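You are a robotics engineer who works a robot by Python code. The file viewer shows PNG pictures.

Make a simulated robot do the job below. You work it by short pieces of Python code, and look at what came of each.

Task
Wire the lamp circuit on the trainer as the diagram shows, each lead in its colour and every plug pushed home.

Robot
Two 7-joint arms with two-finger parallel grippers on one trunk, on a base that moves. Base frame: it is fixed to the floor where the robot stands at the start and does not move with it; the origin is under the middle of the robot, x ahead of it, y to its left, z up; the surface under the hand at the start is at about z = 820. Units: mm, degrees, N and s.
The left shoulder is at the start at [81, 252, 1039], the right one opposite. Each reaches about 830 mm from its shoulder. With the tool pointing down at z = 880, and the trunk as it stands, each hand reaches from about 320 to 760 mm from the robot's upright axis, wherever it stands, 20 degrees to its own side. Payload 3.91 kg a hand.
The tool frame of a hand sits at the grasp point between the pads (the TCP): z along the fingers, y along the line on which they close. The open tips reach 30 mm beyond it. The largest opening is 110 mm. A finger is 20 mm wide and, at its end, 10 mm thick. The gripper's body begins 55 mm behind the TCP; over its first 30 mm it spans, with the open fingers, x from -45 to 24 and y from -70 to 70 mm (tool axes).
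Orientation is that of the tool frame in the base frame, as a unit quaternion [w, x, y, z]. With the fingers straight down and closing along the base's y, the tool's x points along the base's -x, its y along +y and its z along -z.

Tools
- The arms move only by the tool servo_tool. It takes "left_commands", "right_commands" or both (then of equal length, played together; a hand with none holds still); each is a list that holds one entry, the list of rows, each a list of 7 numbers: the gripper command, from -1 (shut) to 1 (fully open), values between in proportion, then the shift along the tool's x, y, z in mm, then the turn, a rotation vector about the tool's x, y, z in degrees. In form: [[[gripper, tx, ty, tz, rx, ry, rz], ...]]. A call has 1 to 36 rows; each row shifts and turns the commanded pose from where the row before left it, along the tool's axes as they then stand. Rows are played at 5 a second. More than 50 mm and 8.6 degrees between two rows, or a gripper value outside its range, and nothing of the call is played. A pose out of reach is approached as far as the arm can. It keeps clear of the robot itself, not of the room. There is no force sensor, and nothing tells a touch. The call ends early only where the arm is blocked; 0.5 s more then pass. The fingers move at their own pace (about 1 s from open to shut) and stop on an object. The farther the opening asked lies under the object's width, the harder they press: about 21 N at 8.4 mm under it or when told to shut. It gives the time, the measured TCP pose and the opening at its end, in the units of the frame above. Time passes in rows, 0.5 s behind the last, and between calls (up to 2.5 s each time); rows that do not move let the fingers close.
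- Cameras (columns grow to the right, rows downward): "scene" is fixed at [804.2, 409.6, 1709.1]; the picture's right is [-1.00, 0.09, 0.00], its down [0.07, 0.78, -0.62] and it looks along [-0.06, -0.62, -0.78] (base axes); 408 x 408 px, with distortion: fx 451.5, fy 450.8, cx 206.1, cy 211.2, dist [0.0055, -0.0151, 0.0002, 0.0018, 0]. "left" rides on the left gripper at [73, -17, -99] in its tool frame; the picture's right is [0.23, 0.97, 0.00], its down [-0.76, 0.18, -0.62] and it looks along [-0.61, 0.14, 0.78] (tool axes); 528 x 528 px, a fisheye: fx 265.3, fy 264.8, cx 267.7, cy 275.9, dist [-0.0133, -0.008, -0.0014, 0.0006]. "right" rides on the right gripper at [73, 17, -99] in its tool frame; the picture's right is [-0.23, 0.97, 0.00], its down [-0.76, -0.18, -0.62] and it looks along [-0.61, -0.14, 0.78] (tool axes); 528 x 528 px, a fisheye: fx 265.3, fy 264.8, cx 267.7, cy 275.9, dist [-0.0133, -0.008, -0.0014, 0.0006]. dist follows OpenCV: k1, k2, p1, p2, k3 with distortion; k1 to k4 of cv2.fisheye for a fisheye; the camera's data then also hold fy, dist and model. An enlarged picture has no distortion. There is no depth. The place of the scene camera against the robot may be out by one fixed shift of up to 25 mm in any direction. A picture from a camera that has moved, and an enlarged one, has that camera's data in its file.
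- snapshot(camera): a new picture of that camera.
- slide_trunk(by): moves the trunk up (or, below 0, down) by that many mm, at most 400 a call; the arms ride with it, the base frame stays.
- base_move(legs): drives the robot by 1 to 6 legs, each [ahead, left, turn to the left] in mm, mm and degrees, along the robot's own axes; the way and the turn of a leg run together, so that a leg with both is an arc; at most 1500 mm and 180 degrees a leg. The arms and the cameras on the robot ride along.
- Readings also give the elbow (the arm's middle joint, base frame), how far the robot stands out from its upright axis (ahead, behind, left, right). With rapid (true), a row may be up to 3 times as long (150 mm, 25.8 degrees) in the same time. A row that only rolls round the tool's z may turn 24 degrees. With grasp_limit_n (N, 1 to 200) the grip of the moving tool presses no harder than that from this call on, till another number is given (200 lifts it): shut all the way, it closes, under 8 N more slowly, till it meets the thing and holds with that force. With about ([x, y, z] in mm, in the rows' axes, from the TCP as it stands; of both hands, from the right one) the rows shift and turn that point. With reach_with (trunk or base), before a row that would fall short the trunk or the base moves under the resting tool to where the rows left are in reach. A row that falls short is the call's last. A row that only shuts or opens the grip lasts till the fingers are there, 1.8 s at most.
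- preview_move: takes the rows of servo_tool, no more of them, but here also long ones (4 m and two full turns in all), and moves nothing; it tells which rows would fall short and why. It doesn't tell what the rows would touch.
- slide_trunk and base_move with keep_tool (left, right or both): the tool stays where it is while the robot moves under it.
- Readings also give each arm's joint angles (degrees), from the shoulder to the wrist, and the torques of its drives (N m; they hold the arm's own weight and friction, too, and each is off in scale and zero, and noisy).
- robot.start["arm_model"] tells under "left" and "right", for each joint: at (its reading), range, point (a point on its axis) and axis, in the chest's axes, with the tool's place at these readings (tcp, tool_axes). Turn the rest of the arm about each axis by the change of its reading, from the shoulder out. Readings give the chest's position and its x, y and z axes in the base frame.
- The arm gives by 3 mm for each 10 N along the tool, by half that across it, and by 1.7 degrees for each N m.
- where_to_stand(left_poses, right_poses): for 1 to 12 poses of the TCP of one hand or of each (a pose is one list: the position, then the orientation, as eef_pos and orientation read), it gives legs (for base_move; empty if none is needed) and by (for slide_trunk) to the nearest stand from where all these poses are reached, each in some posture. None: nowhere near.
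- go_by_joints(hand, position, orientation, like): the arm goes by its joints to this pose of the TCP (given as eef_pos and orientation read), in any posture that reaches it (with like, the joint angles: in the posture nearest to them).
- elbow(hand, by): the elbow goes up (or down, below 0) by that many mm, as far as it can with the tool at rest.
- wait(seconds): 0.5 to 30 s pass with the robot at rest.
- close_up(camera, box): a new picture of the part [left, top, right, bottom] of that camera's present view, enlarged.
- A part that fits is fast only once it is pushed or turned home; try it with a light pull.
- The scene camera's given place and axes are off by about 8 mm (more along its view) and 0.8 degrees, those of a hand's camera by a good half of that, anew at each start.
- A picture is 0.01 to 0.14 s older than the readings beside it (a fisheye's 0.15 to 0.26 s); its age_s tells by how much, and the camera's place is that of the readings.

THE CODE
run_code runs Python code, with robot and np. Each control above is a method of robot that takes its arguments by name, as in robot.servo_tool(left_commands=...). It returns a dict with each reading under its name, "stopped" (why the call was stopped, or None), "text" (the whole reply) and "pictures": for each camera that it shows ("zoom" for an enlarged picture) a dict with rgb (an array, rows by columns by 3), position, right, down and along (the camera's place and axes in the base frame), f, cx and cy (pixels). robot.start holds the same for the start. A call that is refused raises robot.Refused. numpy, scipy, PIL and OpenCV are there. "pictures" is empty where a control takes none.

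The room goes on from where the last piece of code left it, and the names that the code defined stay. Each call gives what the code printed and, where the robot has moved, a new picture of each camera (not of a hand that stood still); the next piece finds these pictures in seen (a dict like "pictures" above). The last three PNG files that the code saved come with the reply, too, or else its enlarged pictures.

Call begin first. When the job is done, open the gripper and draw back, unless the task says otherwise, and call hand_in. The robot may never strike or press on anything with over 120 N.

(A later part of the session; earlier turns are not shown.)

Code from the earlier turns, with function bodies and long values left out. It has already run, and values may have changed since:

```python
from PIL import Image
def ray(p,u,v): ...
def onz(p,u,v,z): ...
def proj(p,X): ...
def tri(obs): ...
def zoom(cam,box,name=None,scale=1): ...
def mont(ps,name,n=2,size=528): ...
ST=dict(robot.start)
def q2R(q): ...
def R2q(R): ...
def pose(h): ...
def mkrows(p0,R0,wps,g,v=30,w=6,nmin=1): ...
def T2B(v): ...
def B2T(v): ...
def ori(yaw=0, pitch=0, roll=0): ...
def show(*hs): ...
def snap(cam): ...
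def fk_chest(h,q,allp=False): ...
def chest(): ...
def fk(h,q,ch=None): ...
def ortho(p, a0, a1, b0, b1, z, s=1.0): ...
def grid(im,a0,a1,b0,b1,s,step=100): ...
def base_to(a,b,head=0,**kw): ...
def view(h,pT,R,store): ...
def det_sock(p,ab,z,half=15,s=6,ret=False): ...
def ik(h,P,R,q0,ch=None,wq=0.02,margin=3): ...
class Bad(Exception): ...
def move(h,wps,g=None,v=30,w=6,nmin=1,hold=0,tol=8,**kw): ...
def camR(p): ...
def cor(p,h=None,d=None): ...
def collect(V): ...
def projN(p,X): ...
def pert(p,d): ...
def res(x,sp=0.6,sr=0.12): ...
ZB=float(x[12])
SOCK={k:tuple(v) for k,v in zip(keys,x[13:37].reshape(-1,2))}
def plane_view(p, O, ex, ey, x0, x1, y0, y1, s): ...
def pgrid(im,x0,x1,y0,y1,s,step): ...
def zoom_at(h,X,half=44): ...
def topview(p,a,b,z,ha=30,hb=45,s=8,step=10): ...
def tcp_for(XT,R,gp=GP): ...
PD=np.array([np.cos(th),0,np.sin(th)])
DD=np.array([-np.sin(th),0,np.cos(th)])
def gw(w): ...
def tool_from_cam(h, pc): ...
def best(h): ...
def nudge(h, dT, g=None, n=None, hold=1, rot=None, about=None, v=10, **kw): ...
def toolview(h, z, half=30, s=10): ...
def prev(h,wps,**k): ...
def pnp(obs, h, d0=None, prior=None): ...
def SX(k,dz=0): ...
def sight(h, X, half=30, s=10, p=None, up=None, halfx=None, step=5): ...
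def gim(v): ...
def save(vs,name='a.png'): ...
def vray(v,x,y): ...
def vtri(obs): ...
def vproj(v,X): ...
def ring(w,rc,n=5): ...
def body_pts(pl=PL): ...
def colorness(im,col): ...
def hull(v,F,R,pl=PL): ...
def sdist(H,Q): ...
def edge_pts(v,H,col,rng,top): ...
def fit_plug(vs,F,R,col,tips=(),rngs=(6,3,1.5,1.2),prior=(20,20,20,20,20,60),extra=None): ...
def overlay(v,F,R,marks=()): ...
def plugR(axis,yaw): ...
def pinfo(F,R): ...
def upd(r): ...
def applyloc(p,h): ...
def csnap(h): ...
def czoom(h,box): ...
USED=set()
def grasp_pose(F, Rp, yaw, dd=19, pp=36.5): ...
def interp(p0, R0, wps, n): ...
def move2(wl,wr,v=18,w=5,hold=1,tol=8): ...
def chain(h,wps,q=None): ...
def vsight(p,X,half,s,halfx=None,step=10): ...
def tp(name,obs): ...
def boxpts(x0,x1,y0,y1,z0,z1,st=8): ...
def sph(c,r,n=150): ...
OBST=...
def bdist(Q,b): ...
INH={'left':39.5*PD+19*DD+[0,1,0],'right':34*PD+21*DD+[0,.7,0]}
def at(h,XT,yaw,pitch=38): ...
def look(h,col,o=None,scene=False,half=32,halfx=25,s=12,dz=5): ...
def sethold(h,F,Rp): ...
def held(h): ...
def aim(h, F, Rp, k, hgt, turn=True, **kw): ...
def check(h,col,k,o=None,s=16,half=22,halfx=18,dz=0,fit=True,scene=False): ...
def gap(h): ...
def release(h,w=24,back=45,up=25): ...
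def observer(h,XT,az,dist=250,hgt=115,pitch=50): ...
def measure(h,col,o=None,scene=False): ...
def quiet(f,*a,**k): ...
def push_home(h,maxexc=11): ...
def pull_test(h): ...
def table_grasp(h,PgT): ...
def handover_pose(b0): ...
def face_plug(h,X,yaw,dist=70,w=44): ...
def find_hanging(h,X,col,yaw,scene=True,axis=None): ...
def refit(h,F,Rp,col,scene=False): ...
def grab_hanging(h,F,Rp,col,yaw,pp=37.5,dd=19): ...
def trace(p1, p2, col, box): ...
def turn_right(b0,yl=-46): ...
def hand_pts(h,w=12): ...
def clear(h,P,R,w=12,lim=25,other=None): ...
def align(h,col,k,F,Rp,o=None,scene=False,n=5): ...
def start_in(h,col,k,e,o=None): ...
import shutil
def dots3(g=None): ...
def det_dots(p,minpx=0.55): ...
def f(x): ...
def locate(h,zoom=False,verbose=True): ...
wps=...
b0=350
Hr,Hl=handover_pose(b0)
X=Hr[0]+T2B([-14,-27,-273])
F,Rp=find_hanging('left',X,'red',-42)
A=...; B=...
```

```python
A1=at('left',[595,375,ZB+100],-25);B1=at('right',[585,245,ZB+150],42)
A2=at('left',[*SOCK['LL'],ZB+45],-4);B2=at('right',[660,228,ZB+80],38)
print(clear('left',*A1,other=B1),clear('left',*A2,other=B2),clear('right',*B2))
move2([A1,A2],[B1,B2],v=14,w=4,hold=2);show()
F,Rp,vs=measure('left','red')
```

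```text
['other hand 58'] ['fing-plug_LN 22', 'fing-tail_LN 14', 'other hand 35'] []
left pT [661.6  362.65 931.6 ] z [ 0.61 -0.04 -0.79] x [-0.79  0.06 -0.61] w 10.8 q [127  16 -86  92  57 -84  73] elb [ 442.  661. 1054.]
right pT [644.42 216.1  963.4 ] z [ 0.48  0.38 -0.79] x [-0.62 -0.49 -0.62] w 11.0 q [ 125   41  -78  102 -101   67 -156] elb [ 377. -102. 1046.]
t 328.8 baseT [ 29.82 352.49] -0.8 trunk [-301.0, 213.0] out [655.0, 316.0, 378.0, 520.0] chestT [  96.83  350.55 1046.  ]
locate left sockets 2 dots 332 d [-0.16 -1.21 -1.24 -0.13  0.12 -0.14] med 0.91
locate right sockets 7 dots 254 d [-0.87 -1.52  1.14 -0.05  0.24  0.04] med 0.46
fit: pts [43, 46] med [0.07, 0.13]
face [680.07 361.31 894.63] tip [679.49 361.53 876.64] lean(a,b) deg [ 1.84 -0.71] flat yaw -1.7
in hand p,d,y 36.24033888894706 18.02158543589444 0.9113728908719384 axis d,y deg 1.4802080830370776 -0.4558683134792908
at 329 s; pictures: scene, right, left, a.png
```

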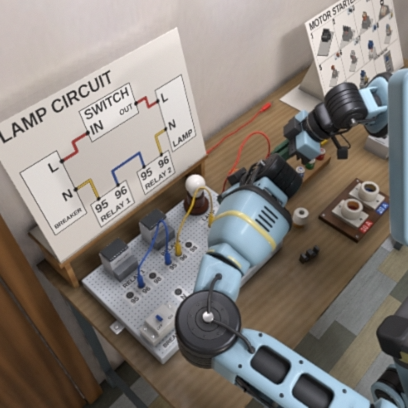

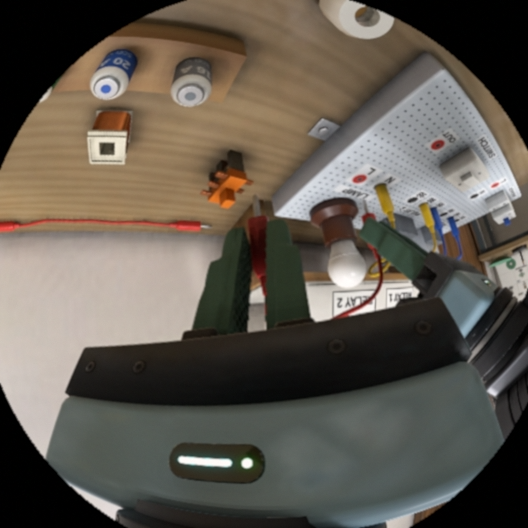

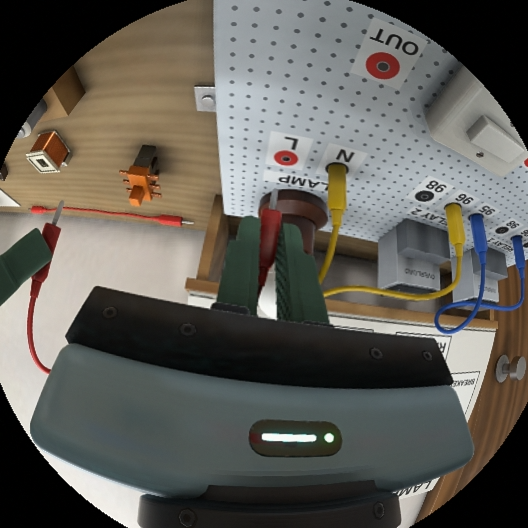

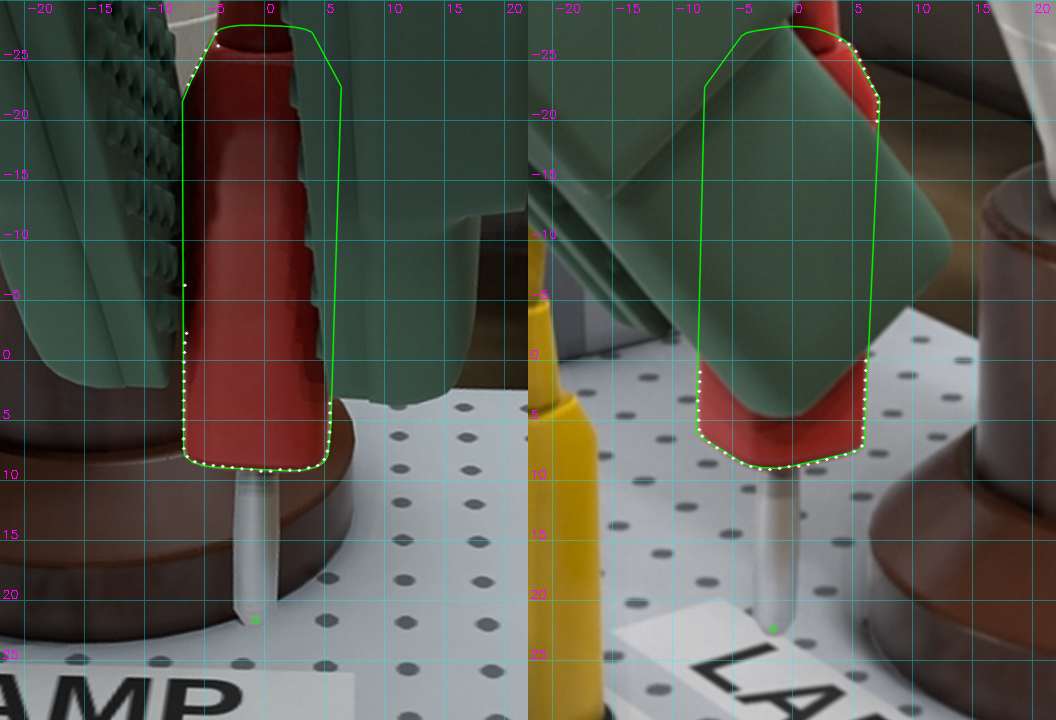

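```python
F,Rp,vs,e=align('left','red','LL',F,Rp)
```

```text
aim [ -1.13   3.85 -19.74] [-0.71 -1.84  0.  ]
0 two views [-1.22  1.83  7.62] own [-0.56  1.5   7.33] lean [-0.22  0.01] [-0.34 -0.85] [39, 33]
1 two views [ 0.23 -1.33  3.55] own [ 0.81 -1.63  3.36] lean [-0.19 -0.04] [-0.17 -0.74] [36, 32]
2 two views [0.07 0.87 2.17] own [0.56 0.55 1.98] lean [-0.2 -0. ] [-0.24 -0.7 ] [35, 32]
3 two views [-0.9  -0.44  2.28] own [-0.51 -0.62  1.95] lean [-0.21  0.03] [-0.54 -0.17] [36, 32]
4 two views [ 0.35 -0.45  2.12] own [ 0.88 -0.78  1.83] lean [-0.19 -0.01] [-0.36 -0.69] [37, 32]
at 334 s; pictures: scene, left, a.png
```

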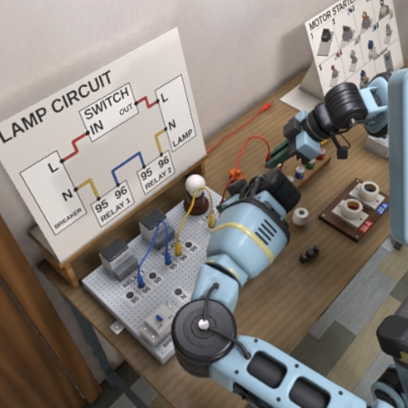

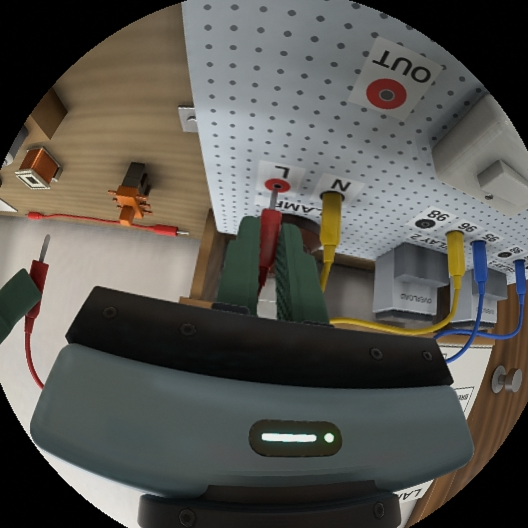

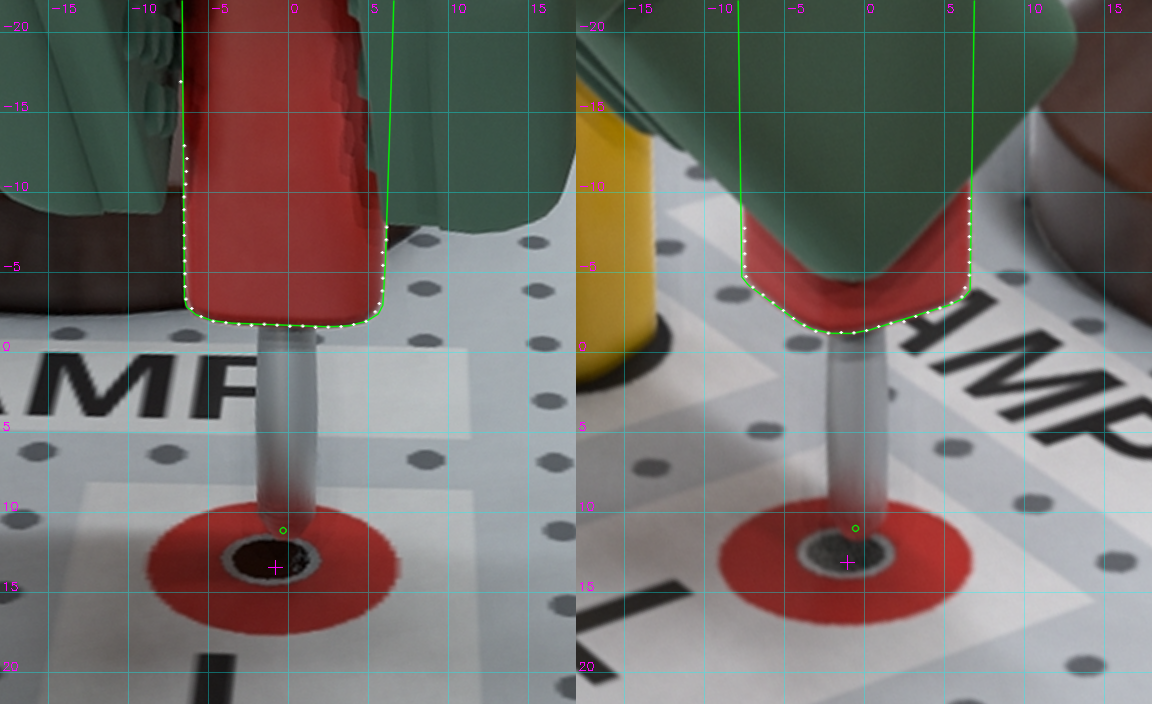

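```python
ok=start_in('left','red','LL',np.array([0.2,-0.9,2.1]));print(ok)
```

```text
tip - socket [ 0.18  0.56 -4.07] gap 14.22
True
at 335 s; pictures: scene, left, a.png
```

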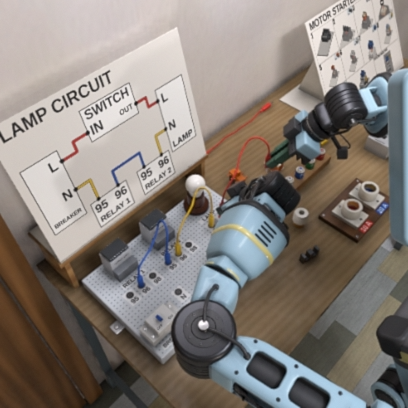

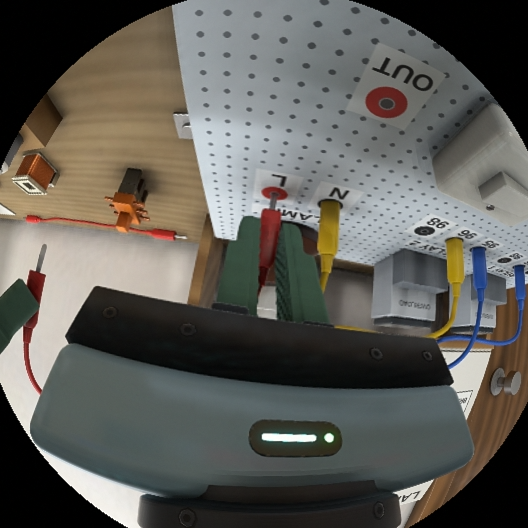

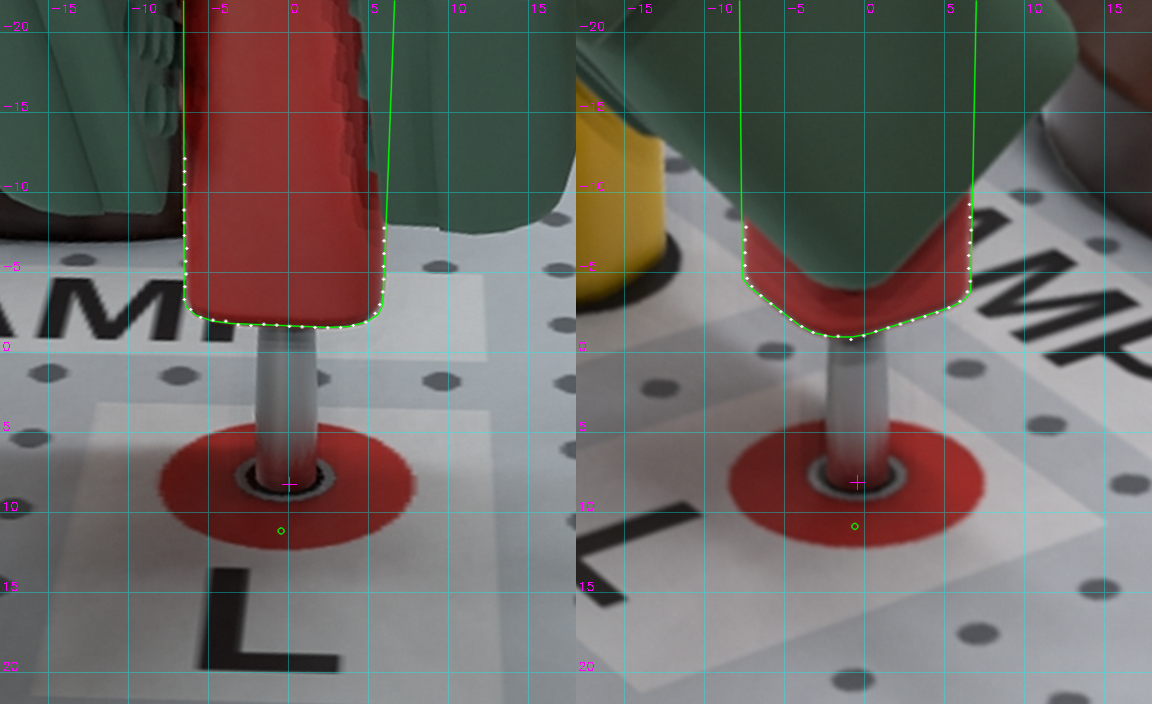

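```python
push_home('left');F,Rp,vs=check('left','red','LL',fit=False)
```

```text
down 10.2 gap 6.44 give 2.4 dT1 -1.6 w 10.8
down 17.2 gap 1.19 give 4.2 dT1 -4.9 w 10.8
down 19.7 gap 0.04 give 5.5 dT1 -6.1 w 10.8
down 20.7 gap 0.04 dT1 -7.2
locate left sockets 2 dots 245 d [ 0.55 -1.71 -1.15 -0.15  0.05 -0.15] med 0.88
locate right sockets 3 dots 199 d [-0.91 -1.49  0.88 -0.08  0.22  0.07] med 0.51
by own camera: face [679.07 365.36 850.44] tip [679.38 365.32 832.44] lean(a,b) deg [-0.97  0.14] flat yaw -1.6
tip - socket [  1.03  -0.08 -18.46]  face over board 0.03
at 339 s; pictures: scene, left, a.png
```

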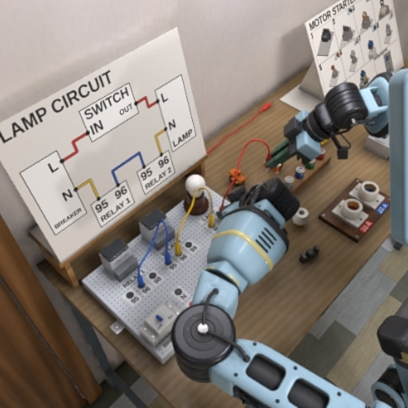

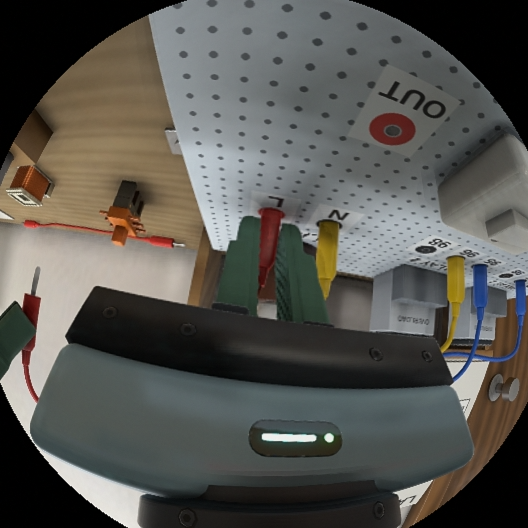

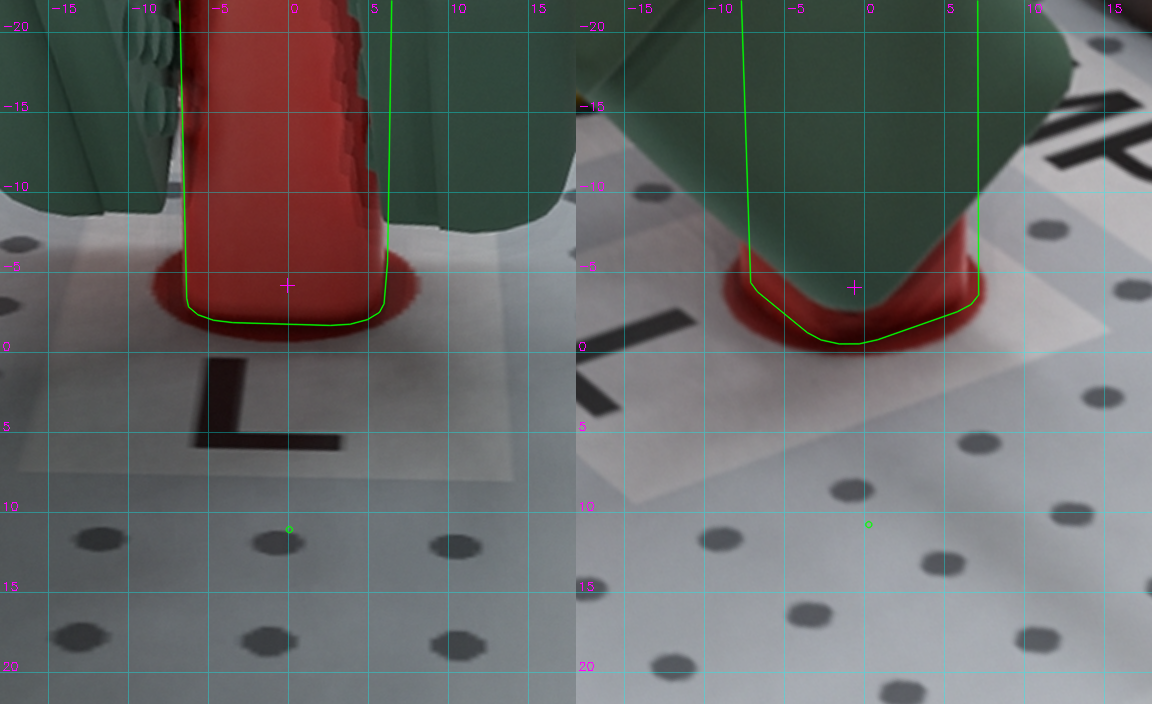

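```python
assert pull_test('left')
release('left',w=20,back=55);USED.add('LL')
def clear2(PL_,PR_,wl=80,wr=12):
    from scipy.spatial import cKDTree
    a=np.vstack(list(hand_pts('left',wl).values()))@PL_[1].T+PL_[0];b=np.vstack(list(hand_pts('right',wr).values()))@PR_[1].T+PR_[0]
    return round(cKDTree(a).query(b)[0].min())
for az,dist in ((-40,280),(-45,280),(-50,270)):
  for yr in (35,45):
    Ob=observer('left',[*SOCK['OUT'],ZB],az,dist,150,48);Bf=at('right',[*SOCK['OUT'],ZB],yr);B2=at('right',[*SOCK['OUT'],ZB+42],yr)
    print(az,yr,B2T(Ob[0]),clear2(Ob,B2,60),clear2(Ob,Bf,60),clear('right',*Bf,w=22))
  chain('left',[Ob])
chain('right',[B2,Bf])
```

```text
unloaded dT1 -1.1 gap 0.03
pull 1.2 dT1 -0.6 gap 0.03
pull 2.4 dT1 1.9 gap 0.01
pull 3.6 dT1 4.9 gap 0.02
-40 35 [480.39 510.91 988.56] 47 47 ['fing-board 4', 'fing-switch 10']
-40 45 [480.39 510.91 988.56] 55 57 ['fing-board 4', 'fing-switch 11']
left [128  65 -75 141  76 -63  43] 2.0 0.7
-45 35 [490.77 520.03 988.56] 52 52 ['fing-board 4', 'fing-switch 10']
-45 45 [490.77 520.03 988.56] 58 63 ['fing-board 4', 'fing-switch 11']
left [126  68 -73 138  81 -60  32] 0.0 0.0
-50 35 [508.33 520.55 988.56] 45 48 ['fing-board 4', 'fing-switch 10']
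-50 45 [508.33 520.55 988.56] 52 59 ['fing-board 4', 'fing-switch 11']
left [122  66 -71 133  86 -58  21] 0.0 0.0
right [ 123   21  -82  106 -113   68 -138] 0.0 0.0
right [ 119   22  -85  107 -118   66 -137] 0.0 0.0
at 348 s; pictures: scene, left, 1331_zoom.png, 1332_zoom.png, 1333_zoom.png
```

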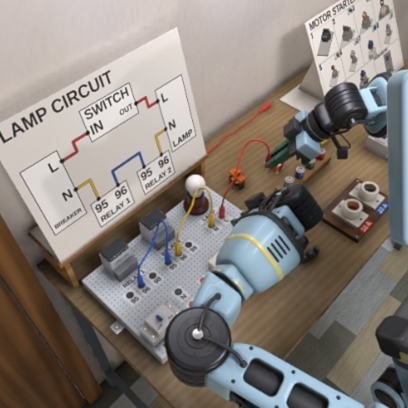

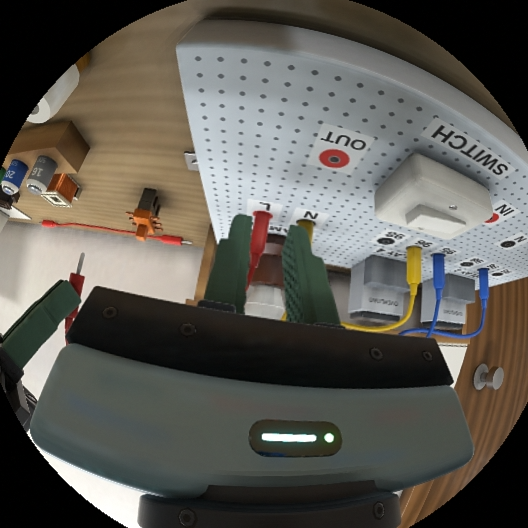

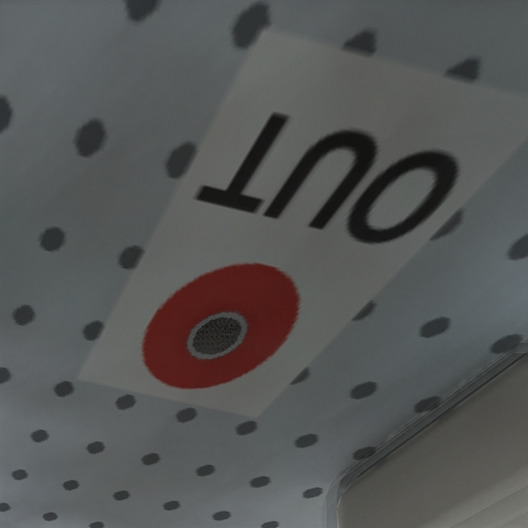

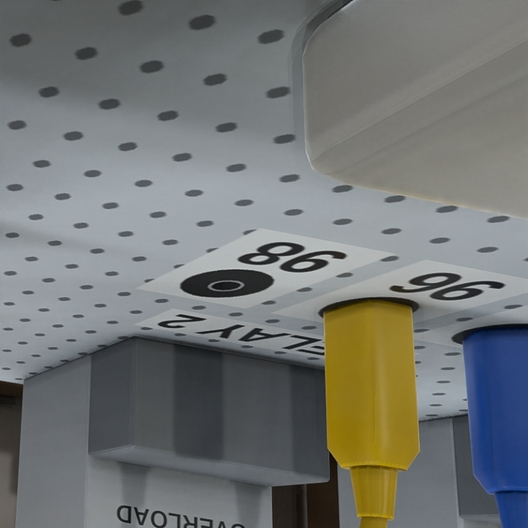

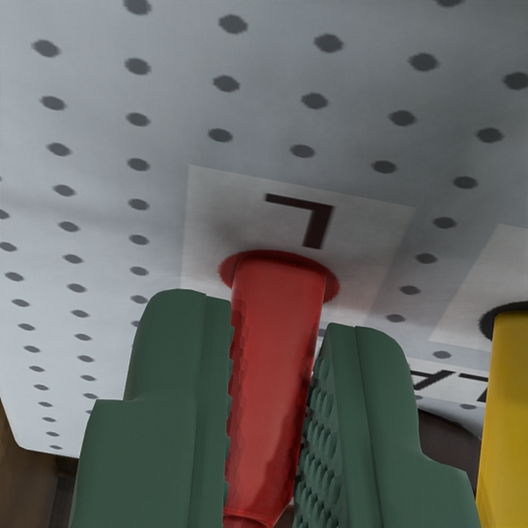

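```python
Ob=observer('left',[*SOCK['OUT'],ZB],-45,280,150,48);B2=at('right',[*SOCK['OUT'],ZB+50],40)
move('left',[(T2B([570,390,975]),ori(-10,42)),Ob],v=14,w=5);nudge('left',[0,0,0],g=gw(64),hold=1)
move('right',[at('right',[595,290,ZB+85],40),B2],v=12,w=4,hold=2);show()
F,Rp,vs=measure('right','red')
```

```text
left pT [491.11 518.98 988.5 ] z [ 0.52 -0.53 -0.67] x [-0.47  0.47 -0.74] w 64.4 q [125  68 -75 138  80 -58  32] elb [ 275.  898. 1053.]
right pT [573.01 384.42 936.  ] z [ 0.47  0.4  -0.79] x [-0.6  -0.51 -0.62] w 11.0 q [ 125   20  -83  107 -115   70 -131] elb [ 431.    5. 1048.]
t 357.0 baseT [ 29.82 352.49] -0.8 trunk [-300.0, 214.0] out [569.0, 315.0, 615.0, 398.0] chestT [  97.2  351.7 1050. ]
locate right sockets 5 dots 416 d [ 1.13  0.31 -0.17 -0.2   0.11 -0.05] med 0.47
locate left sockets 7 dots 295 d [-0.34 -0.39  1.56 -0.06  0.18 -0.23] med 0.24
fit: pts [51, 60] med [0.1, 0.14]
face [588.9  397.73 902.16] tip [589.03 397.95 884.16] lean(a,b) deg [-0.41 -0.72] flat yaw 39.0
in hand p,d,y 34.5445360791478 20.273415628235302 0.5392218615138759 axis d,y deg -0.8200131882148692 -0.6312860172163832
at 357 s; pictures: scene, right, left, a.png
```

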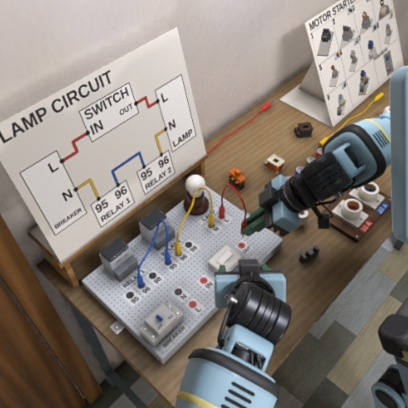

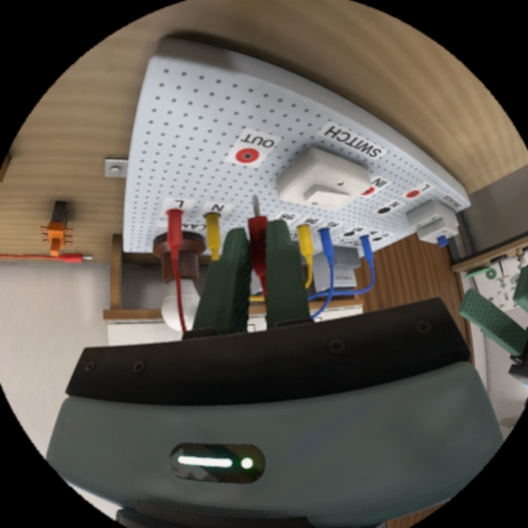

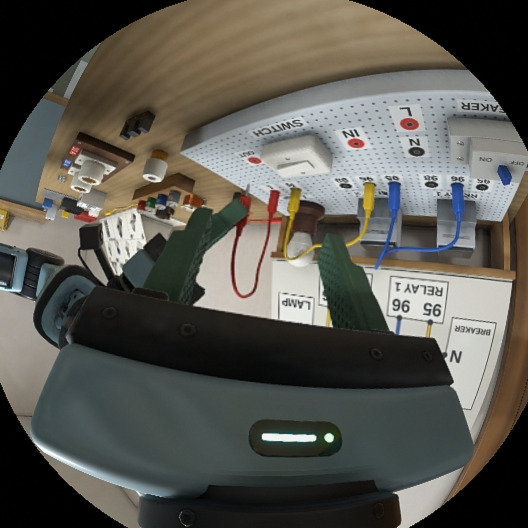

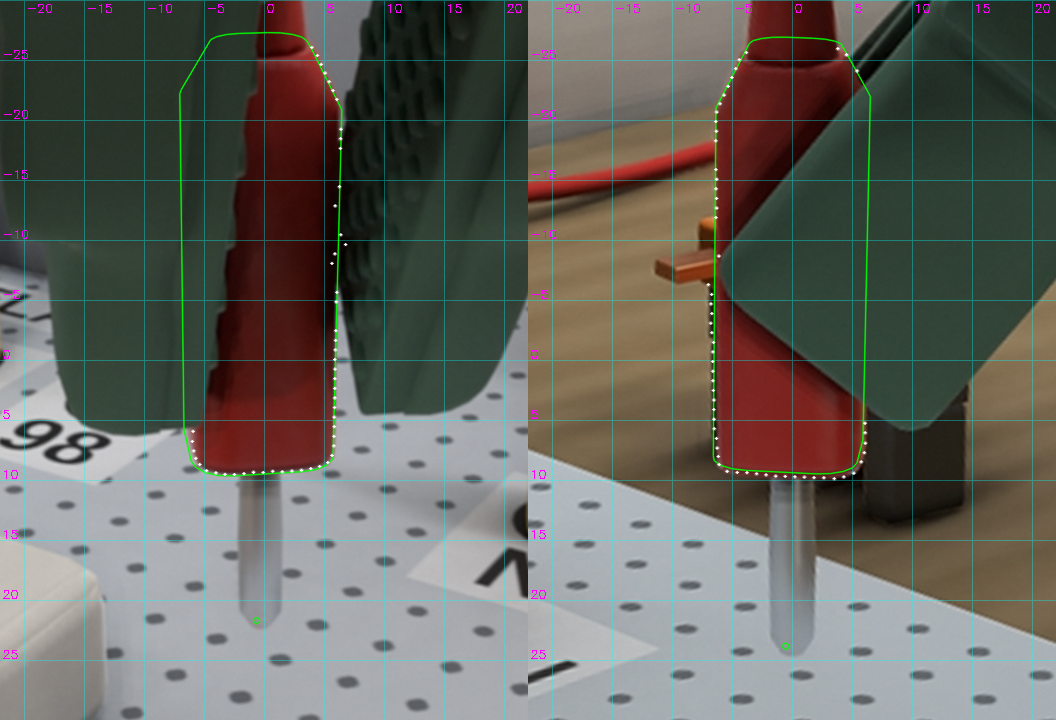

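```python
F,Rp=fit_plug(vs,F,Rp,'red',tips=[(vs[0],-0.35,21.5),(vs[1],-0.1,23.7)]*4,rngs=(1.2,1.0),prior=(5,5,5,1.5,4,3));pinfo(F,Rp);sethold('right',F,Rp)
def align(h,col,k,F,Rp,o=None,scene=False,n=5,gain=0.65):
    aim(h,F,Rp,k,6,hold=2,v=7)
    for i in range(n):
        F,Rp,vs=quiet(check,h,col,k,o,scene=scene);Fo,Ro=held(h)
        e2=B2T(F-18.5*Rp[:,2]-SX(k));eo=B2T(Fo-18.5*Ro[:,2]-SX(k));lean=np.degrees(B2T(Ro[:,2])[:2]);e=(e2+eo)/2
        print(i,'two views',e2,'own',eo,'lean',lean,np.degrees(B2T(Rp[:,2])[:2]),[len(v['Q']) for v in vs])
        if np.linalg.norm(e2-eo)>2: print('views disagree');break
        if np.hypot(*e[:2])<0.55 and e[2]<4.5: break
        if i<n-1: nudge(h,[-gain*e[0],-gain*e[1],min(-0.3,3-e[2]) if e[2]>2 else 2.5-e[2]],hold=2,n=2)
    return F,Rp,vs,e
F,Rp,vs,e=align('right','red','OUT',F,Rp)
```

```text
fit: pts [49, 62] med [0.28, 0.15]
face [588.85 397.54 901.97] tip [588.93 397.63 883.97] lean(a,b) deg [-0.26 -0.28] flat yaw 37.4
in hand p,d,y 34.73083079792379 20.117158998825715 0.42735157061267515 axis d,y deg -0.4211865112302364 -0.3936280875297261
aim [  1.08  -1.03 -27.07] [-0.28  0.26  0.  ]
0 two views [-0.6  -1.55  5.76] own [-0.42 -1.44  5.26] lean [0.17 0.01] [-0.1   0.18] [35, 41]
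1 two views [ 0.14 -0.23  2.44] own [ 0.3  -0.14  1.97] lean [0.21 0.01] [0.02 0.22] [33, 39]
at 359 s; pictures: scene, right, a.png
```

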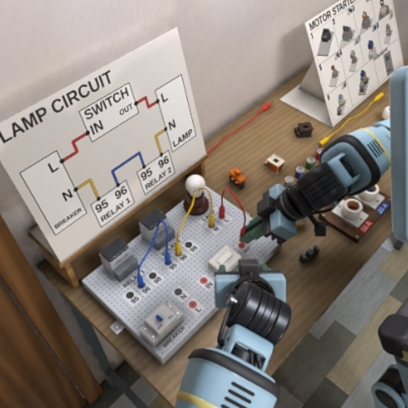

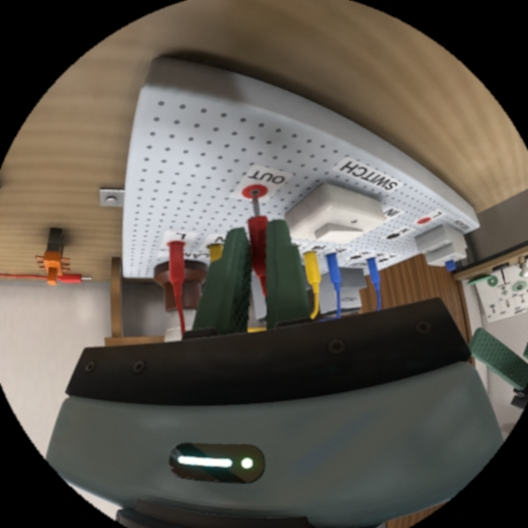

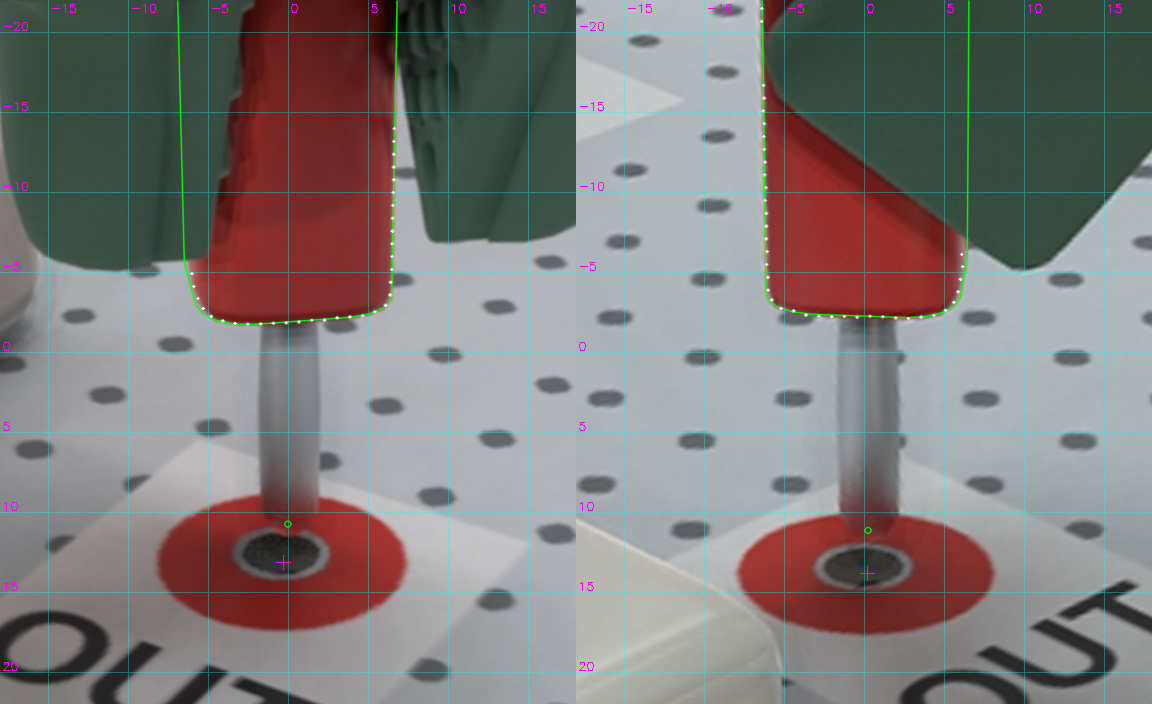

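```python
if start_in('right','red','OUT',np.array([0.1,-0.5,2.2])):
    shutil.copy('a.png','b.png');push_home('right');F,Rp,vs=check('right','red','OUT',fit=False)
```

```text
tip - socket [ 0.2   0.35 -4.66] gap 13.38
down 9.4 gap 6.22 give 2.2 dT1 -1.3 w 11.0
down 16.4 gap 1.35 give 4.4 dT1 -4.2 w 11.0
down 18.9 gap -0.08 give 5.4 dT1 -4.7 w 11.0
down 19.9 gap -0.08 dT1 -5.3
locate right sockets 4 dots 142 d [ 0.92 -0.84  0.47 -0.21  0.22  0.23] med 0.36
locate left sockets 6 dots 251 d [-0.28 -0.81  1.37 -0.01  0.19 -0.26] med 0.32
by own camera: face [590.14 396.93 850.32] tip [590.29 397.08 832.32] lean(a,b) deg [-0.48 -0.48] flat yaw 37.5
tip - socket [  0.28   0.48 -18.58]  face over board -0.08
at 365 s; pictures: scene, right, b.png, a.png
```

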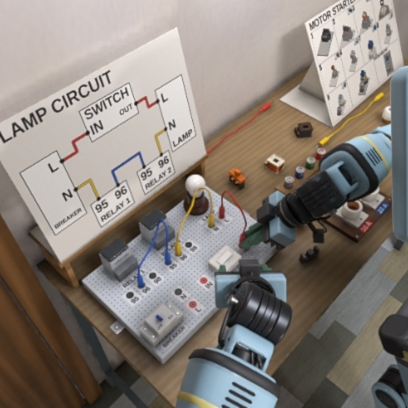

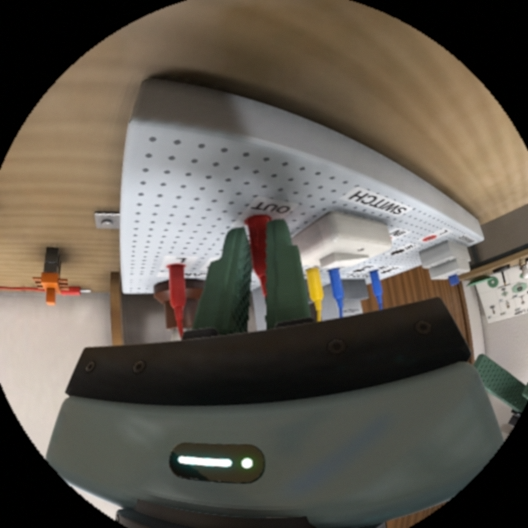

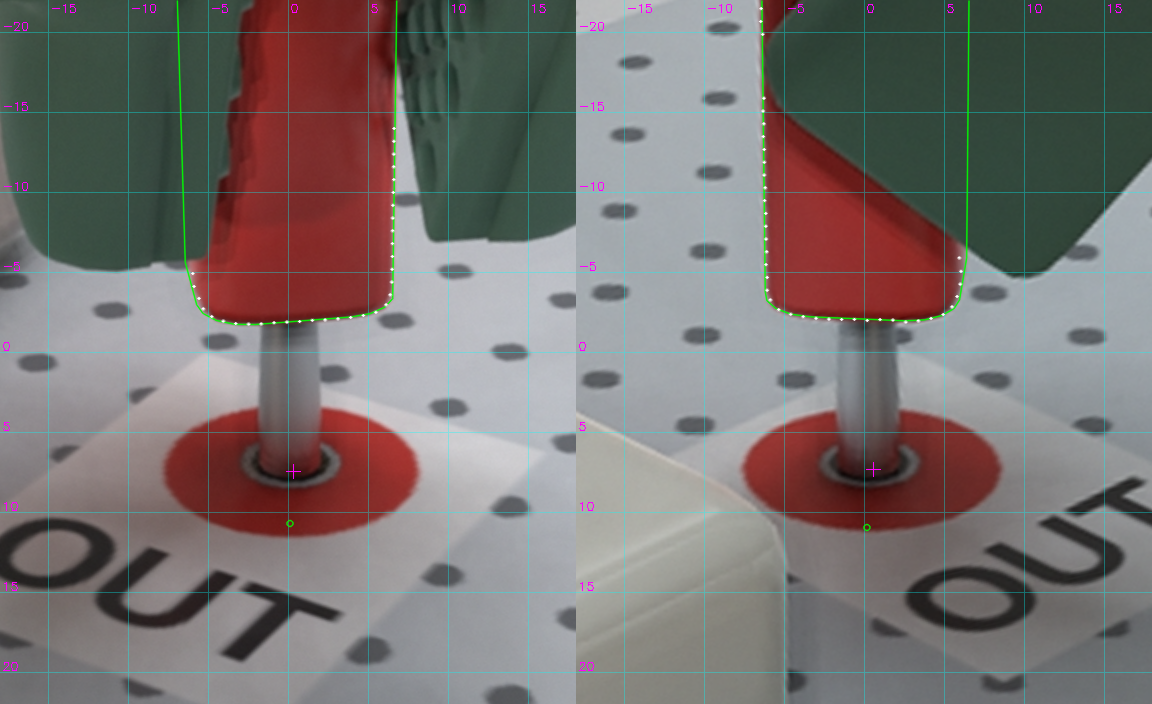

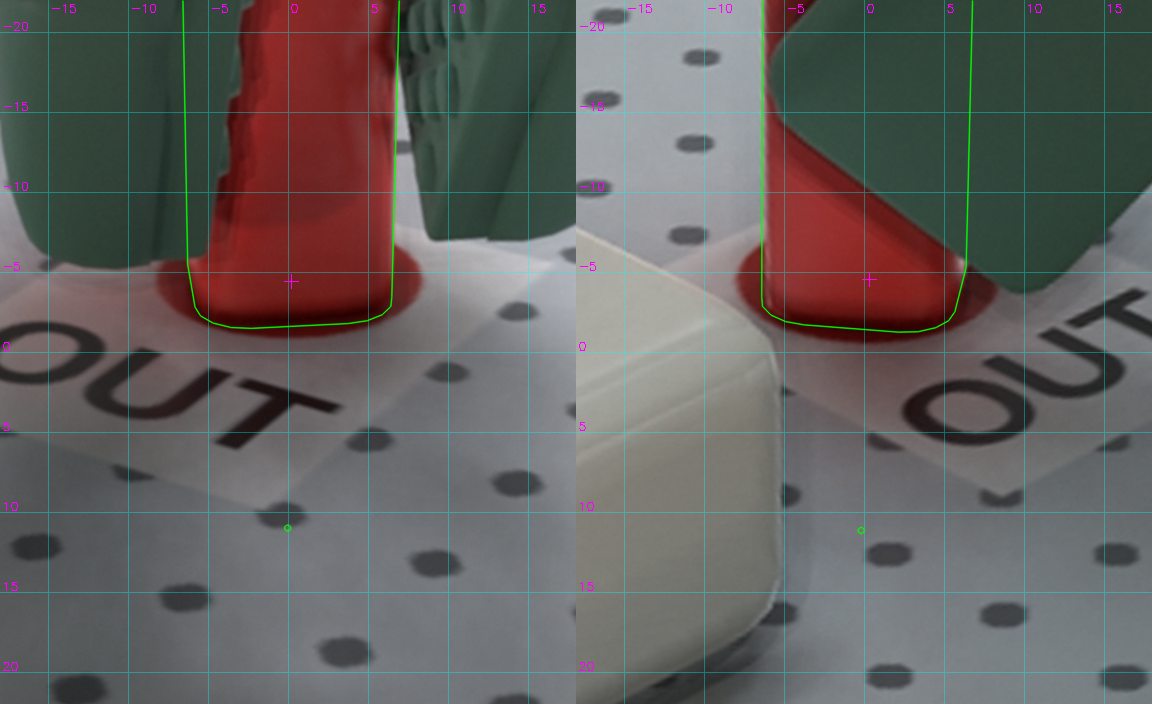

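```python
assert pull_test('right')
release('right',w=20);USED.add('OUT')
move2((T2B([420,620,1080]),ori(-30,30)),(T2B([480,200,1050]),ori(5,20)),v=20)
zoom('scene',[110,160,270,320],'a.png',2)
base_to(55,150)
move('right',(T2B([600,-20,980]),ori(0,5)),g=1,v=20,hold=2);show()
pa=csnap('right');Image.fromarray(topview(pa,640,-130,826,ha=130,hb=230,s=3,step=20)).save('b.png')
```

```text
unloaded dT1 -0.6 gap -0.09
pull 1.2 dT1 2.4 gap -0.07
pull 2.4 dT1 4.2 gap -0.01
left pT [ 443.55  424.02 1080.8 ] z [ 0.44 -0.24 -0.86] x [-0.75  0.43 -0.5 ] w 64.4 q [144  74 -64 134 109 -93  36] elb [ 252.  714. 1093.]
right pT [597.42 -17.83 980.3 ] z [ 0.09  0.   -1.  ] x [-1.   -0.   -0.09] w 109.7 q [ 132   35  -79   97  -86  102 -118] elb [ 420. -271. 1087.]
t 378.7 baseT [ 60.12 152.56] -0.8 trunk [-300.0, 214.0] out [581.0, 316.0, 635.0, 490.0] chestT [ 122.22  152.48 1050.2 ]
at 379 s; pictures: scene, right, left, a.png, b.png
```

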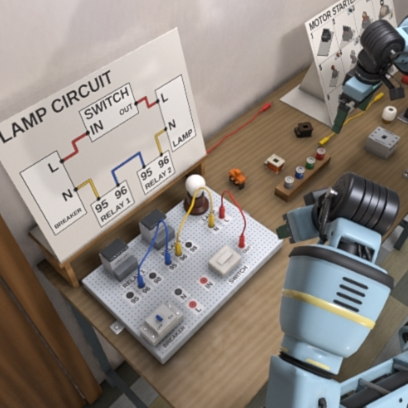

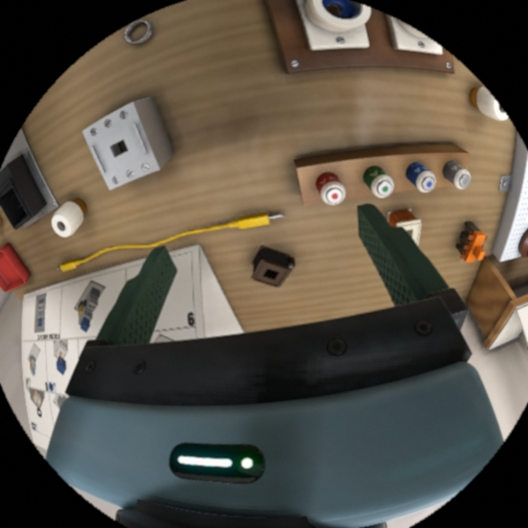

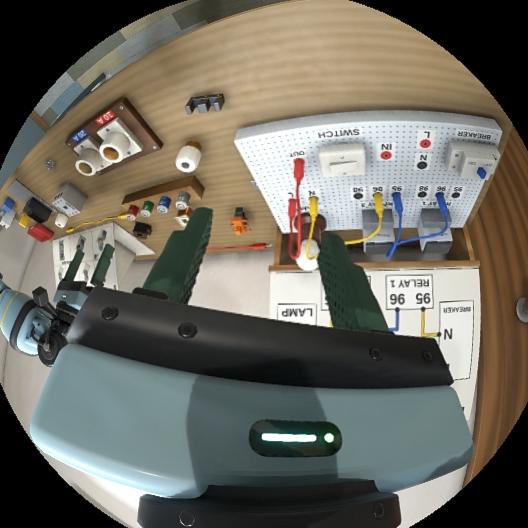

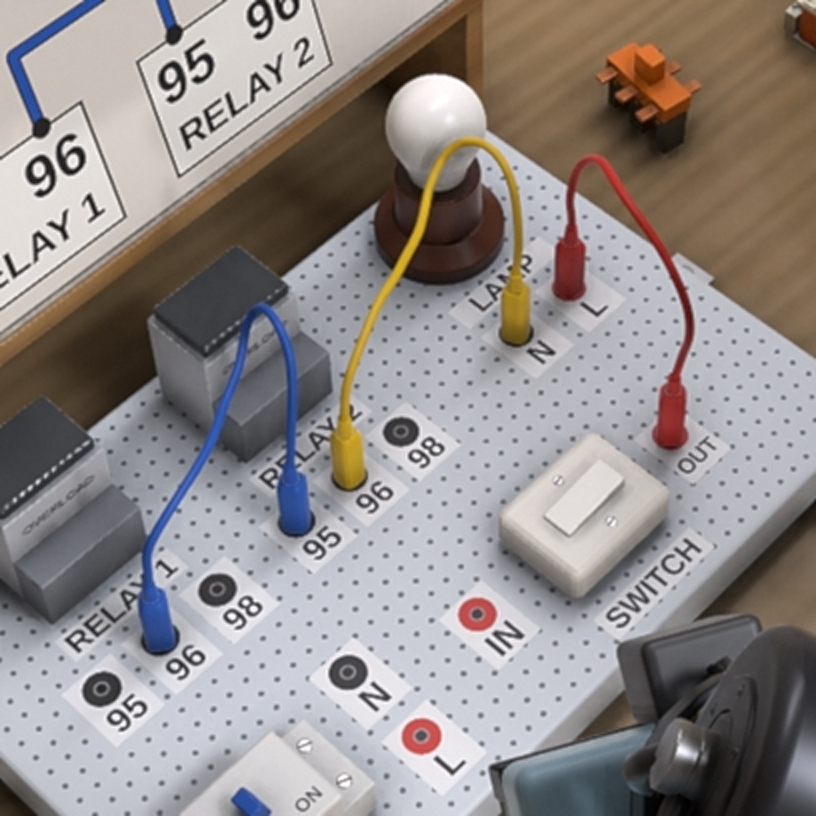

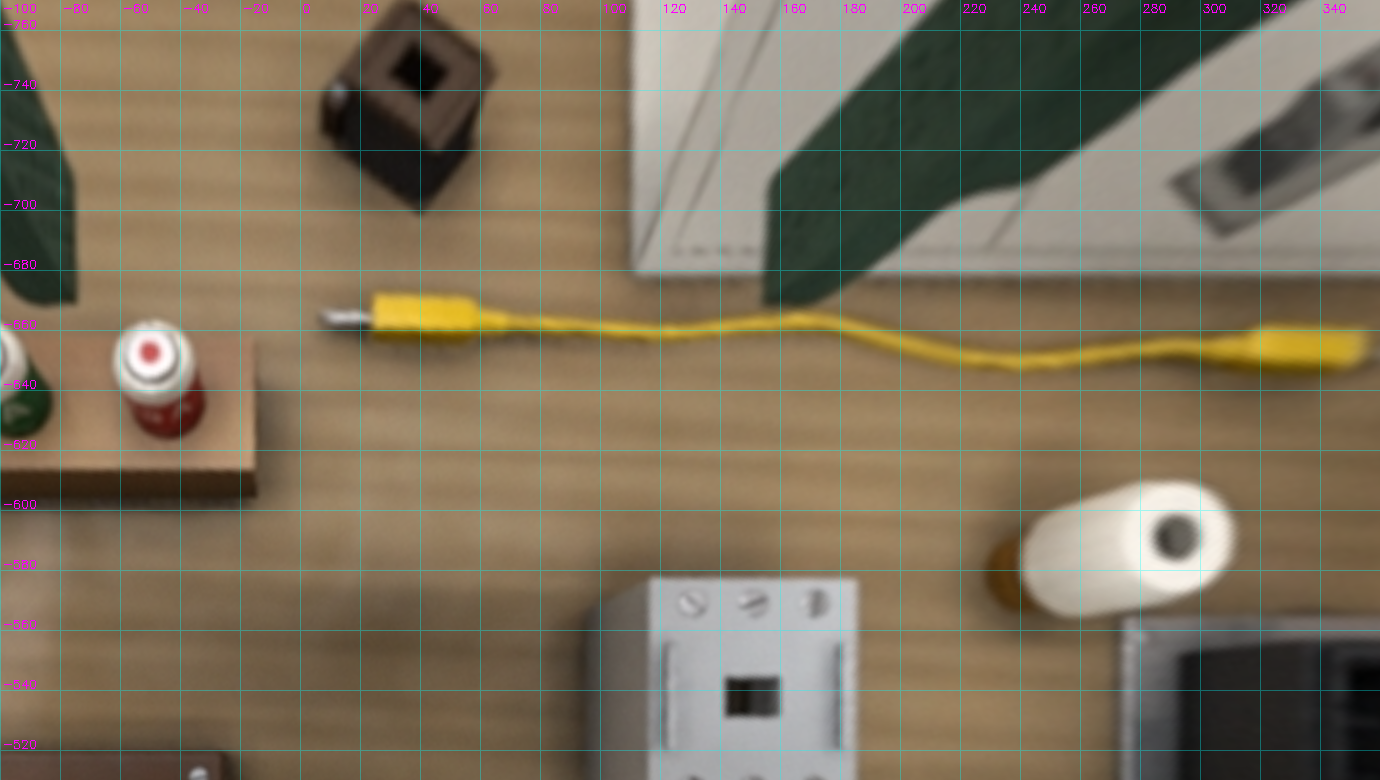

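```python
OBST.update(former=(699,760,-66,-5,820,858),fuses=(604,657,14,207,820,872),block=(495,575,-175,-95,820,875),card0=(678,870,-480,-108,820,900),card1=(728,870,-480,-108,900,980),card2=(778,870,-480,-108,980,1090));OBST.pop('card')
Rg=ori(90,-4,180);PgT=np.array([663.5,-38,853.5]);print(clear('right',T2B(PgT),Rg,24))
wps=[(T2B([630,-25,970]),ori(-45,3)),(T2B(PgT+[0,0,70]),Rg),(T2B(PgT+[0,0,32]),Rg)];chain('right',wps)
move('right',wps,g=gw(24),v=15,w=6,hold=2);show('right')
za=zoom_at('right',T2B([663,-35,826]),50)
Image.fromarray(topview(za,663,-35,826)).save('a.png');print(B2T(best('right')[0]))
```

```text
['fing-table 2', 'fing-former 8']
right [132  31 -82  86 -86 103 -80] 0.0 0.0
right [129  28 -85  77 -90 101 -42] 0.0 0.0
right [125  29 -87  79 -92  98 -41] 0.0 0.0
right pT [665.7  -37.19 887.5 ] z [-0.   -0.07 -1.  ] x [ 0.    1.   -0.07] w 23.4 q [126  29 -87  78 -91  97 -42] elb [ 442. -236. 1055.]
t 383.0 baseT [ 60.19 152.63] -0.8 trunk [-300.0, 214.0] out [666.0, 315.0, 635.0, 454.0] chestT [ 122.93  152.52 1050.8 ]
[665.67 -36.7  886.81]
at 383 s; pictures: scene, right, a.png
```

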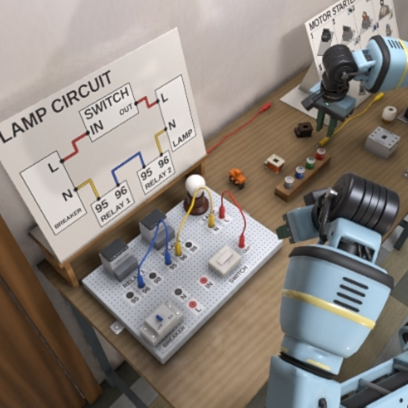

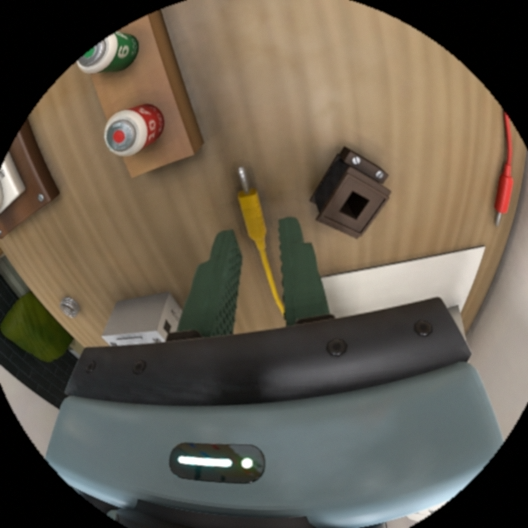

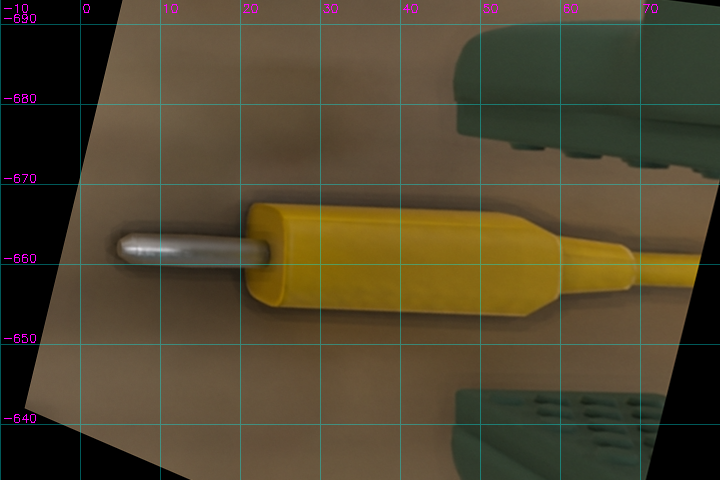

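```python
table_grasp('right',[662,-36.5,854])
assert 10<ST['right_gripper_width']<12.5
wps=[(T2B([655,-45,1000]),ori(90,0,180)),(T2B([635,-70,1120]),ori(85,25,180)),(T2B([600,-60,1230]),ori(75,45,180))]
chain('right',wps)
for w_ in wps: print(clear('right',*w_,lim=50))
```

```text
[662.39 -38.51 861.76]
[662.69 -36.9  853.59]
width 11.0
right pT [660.38 -35.63 898.7 ] z [-0.   -0.07 -1.  ] x [ 0.    1.   -0.07] w 11.0 q [127  29 -86  79 -91  98 -40] elb [ 440. -239. 1056.]
t 388.1 baseT [ 60.12 152.56] -0.8 trunk [-300.0, 214.0] out [660.0, 315.0, 635.0, 458.0] chestT [ 123.    152.45 1050.8 ]
right [135  30 -81  76 -84 106 -43] 0.0 0.0
right [139  37 -68  72 -68 105 -40] 0.0 0.0
right [143  42 -60  75 -60  96 -24] 0.0 0.0
[]
[]
[]
at 388 s; pictures: scene, right, a.png
```

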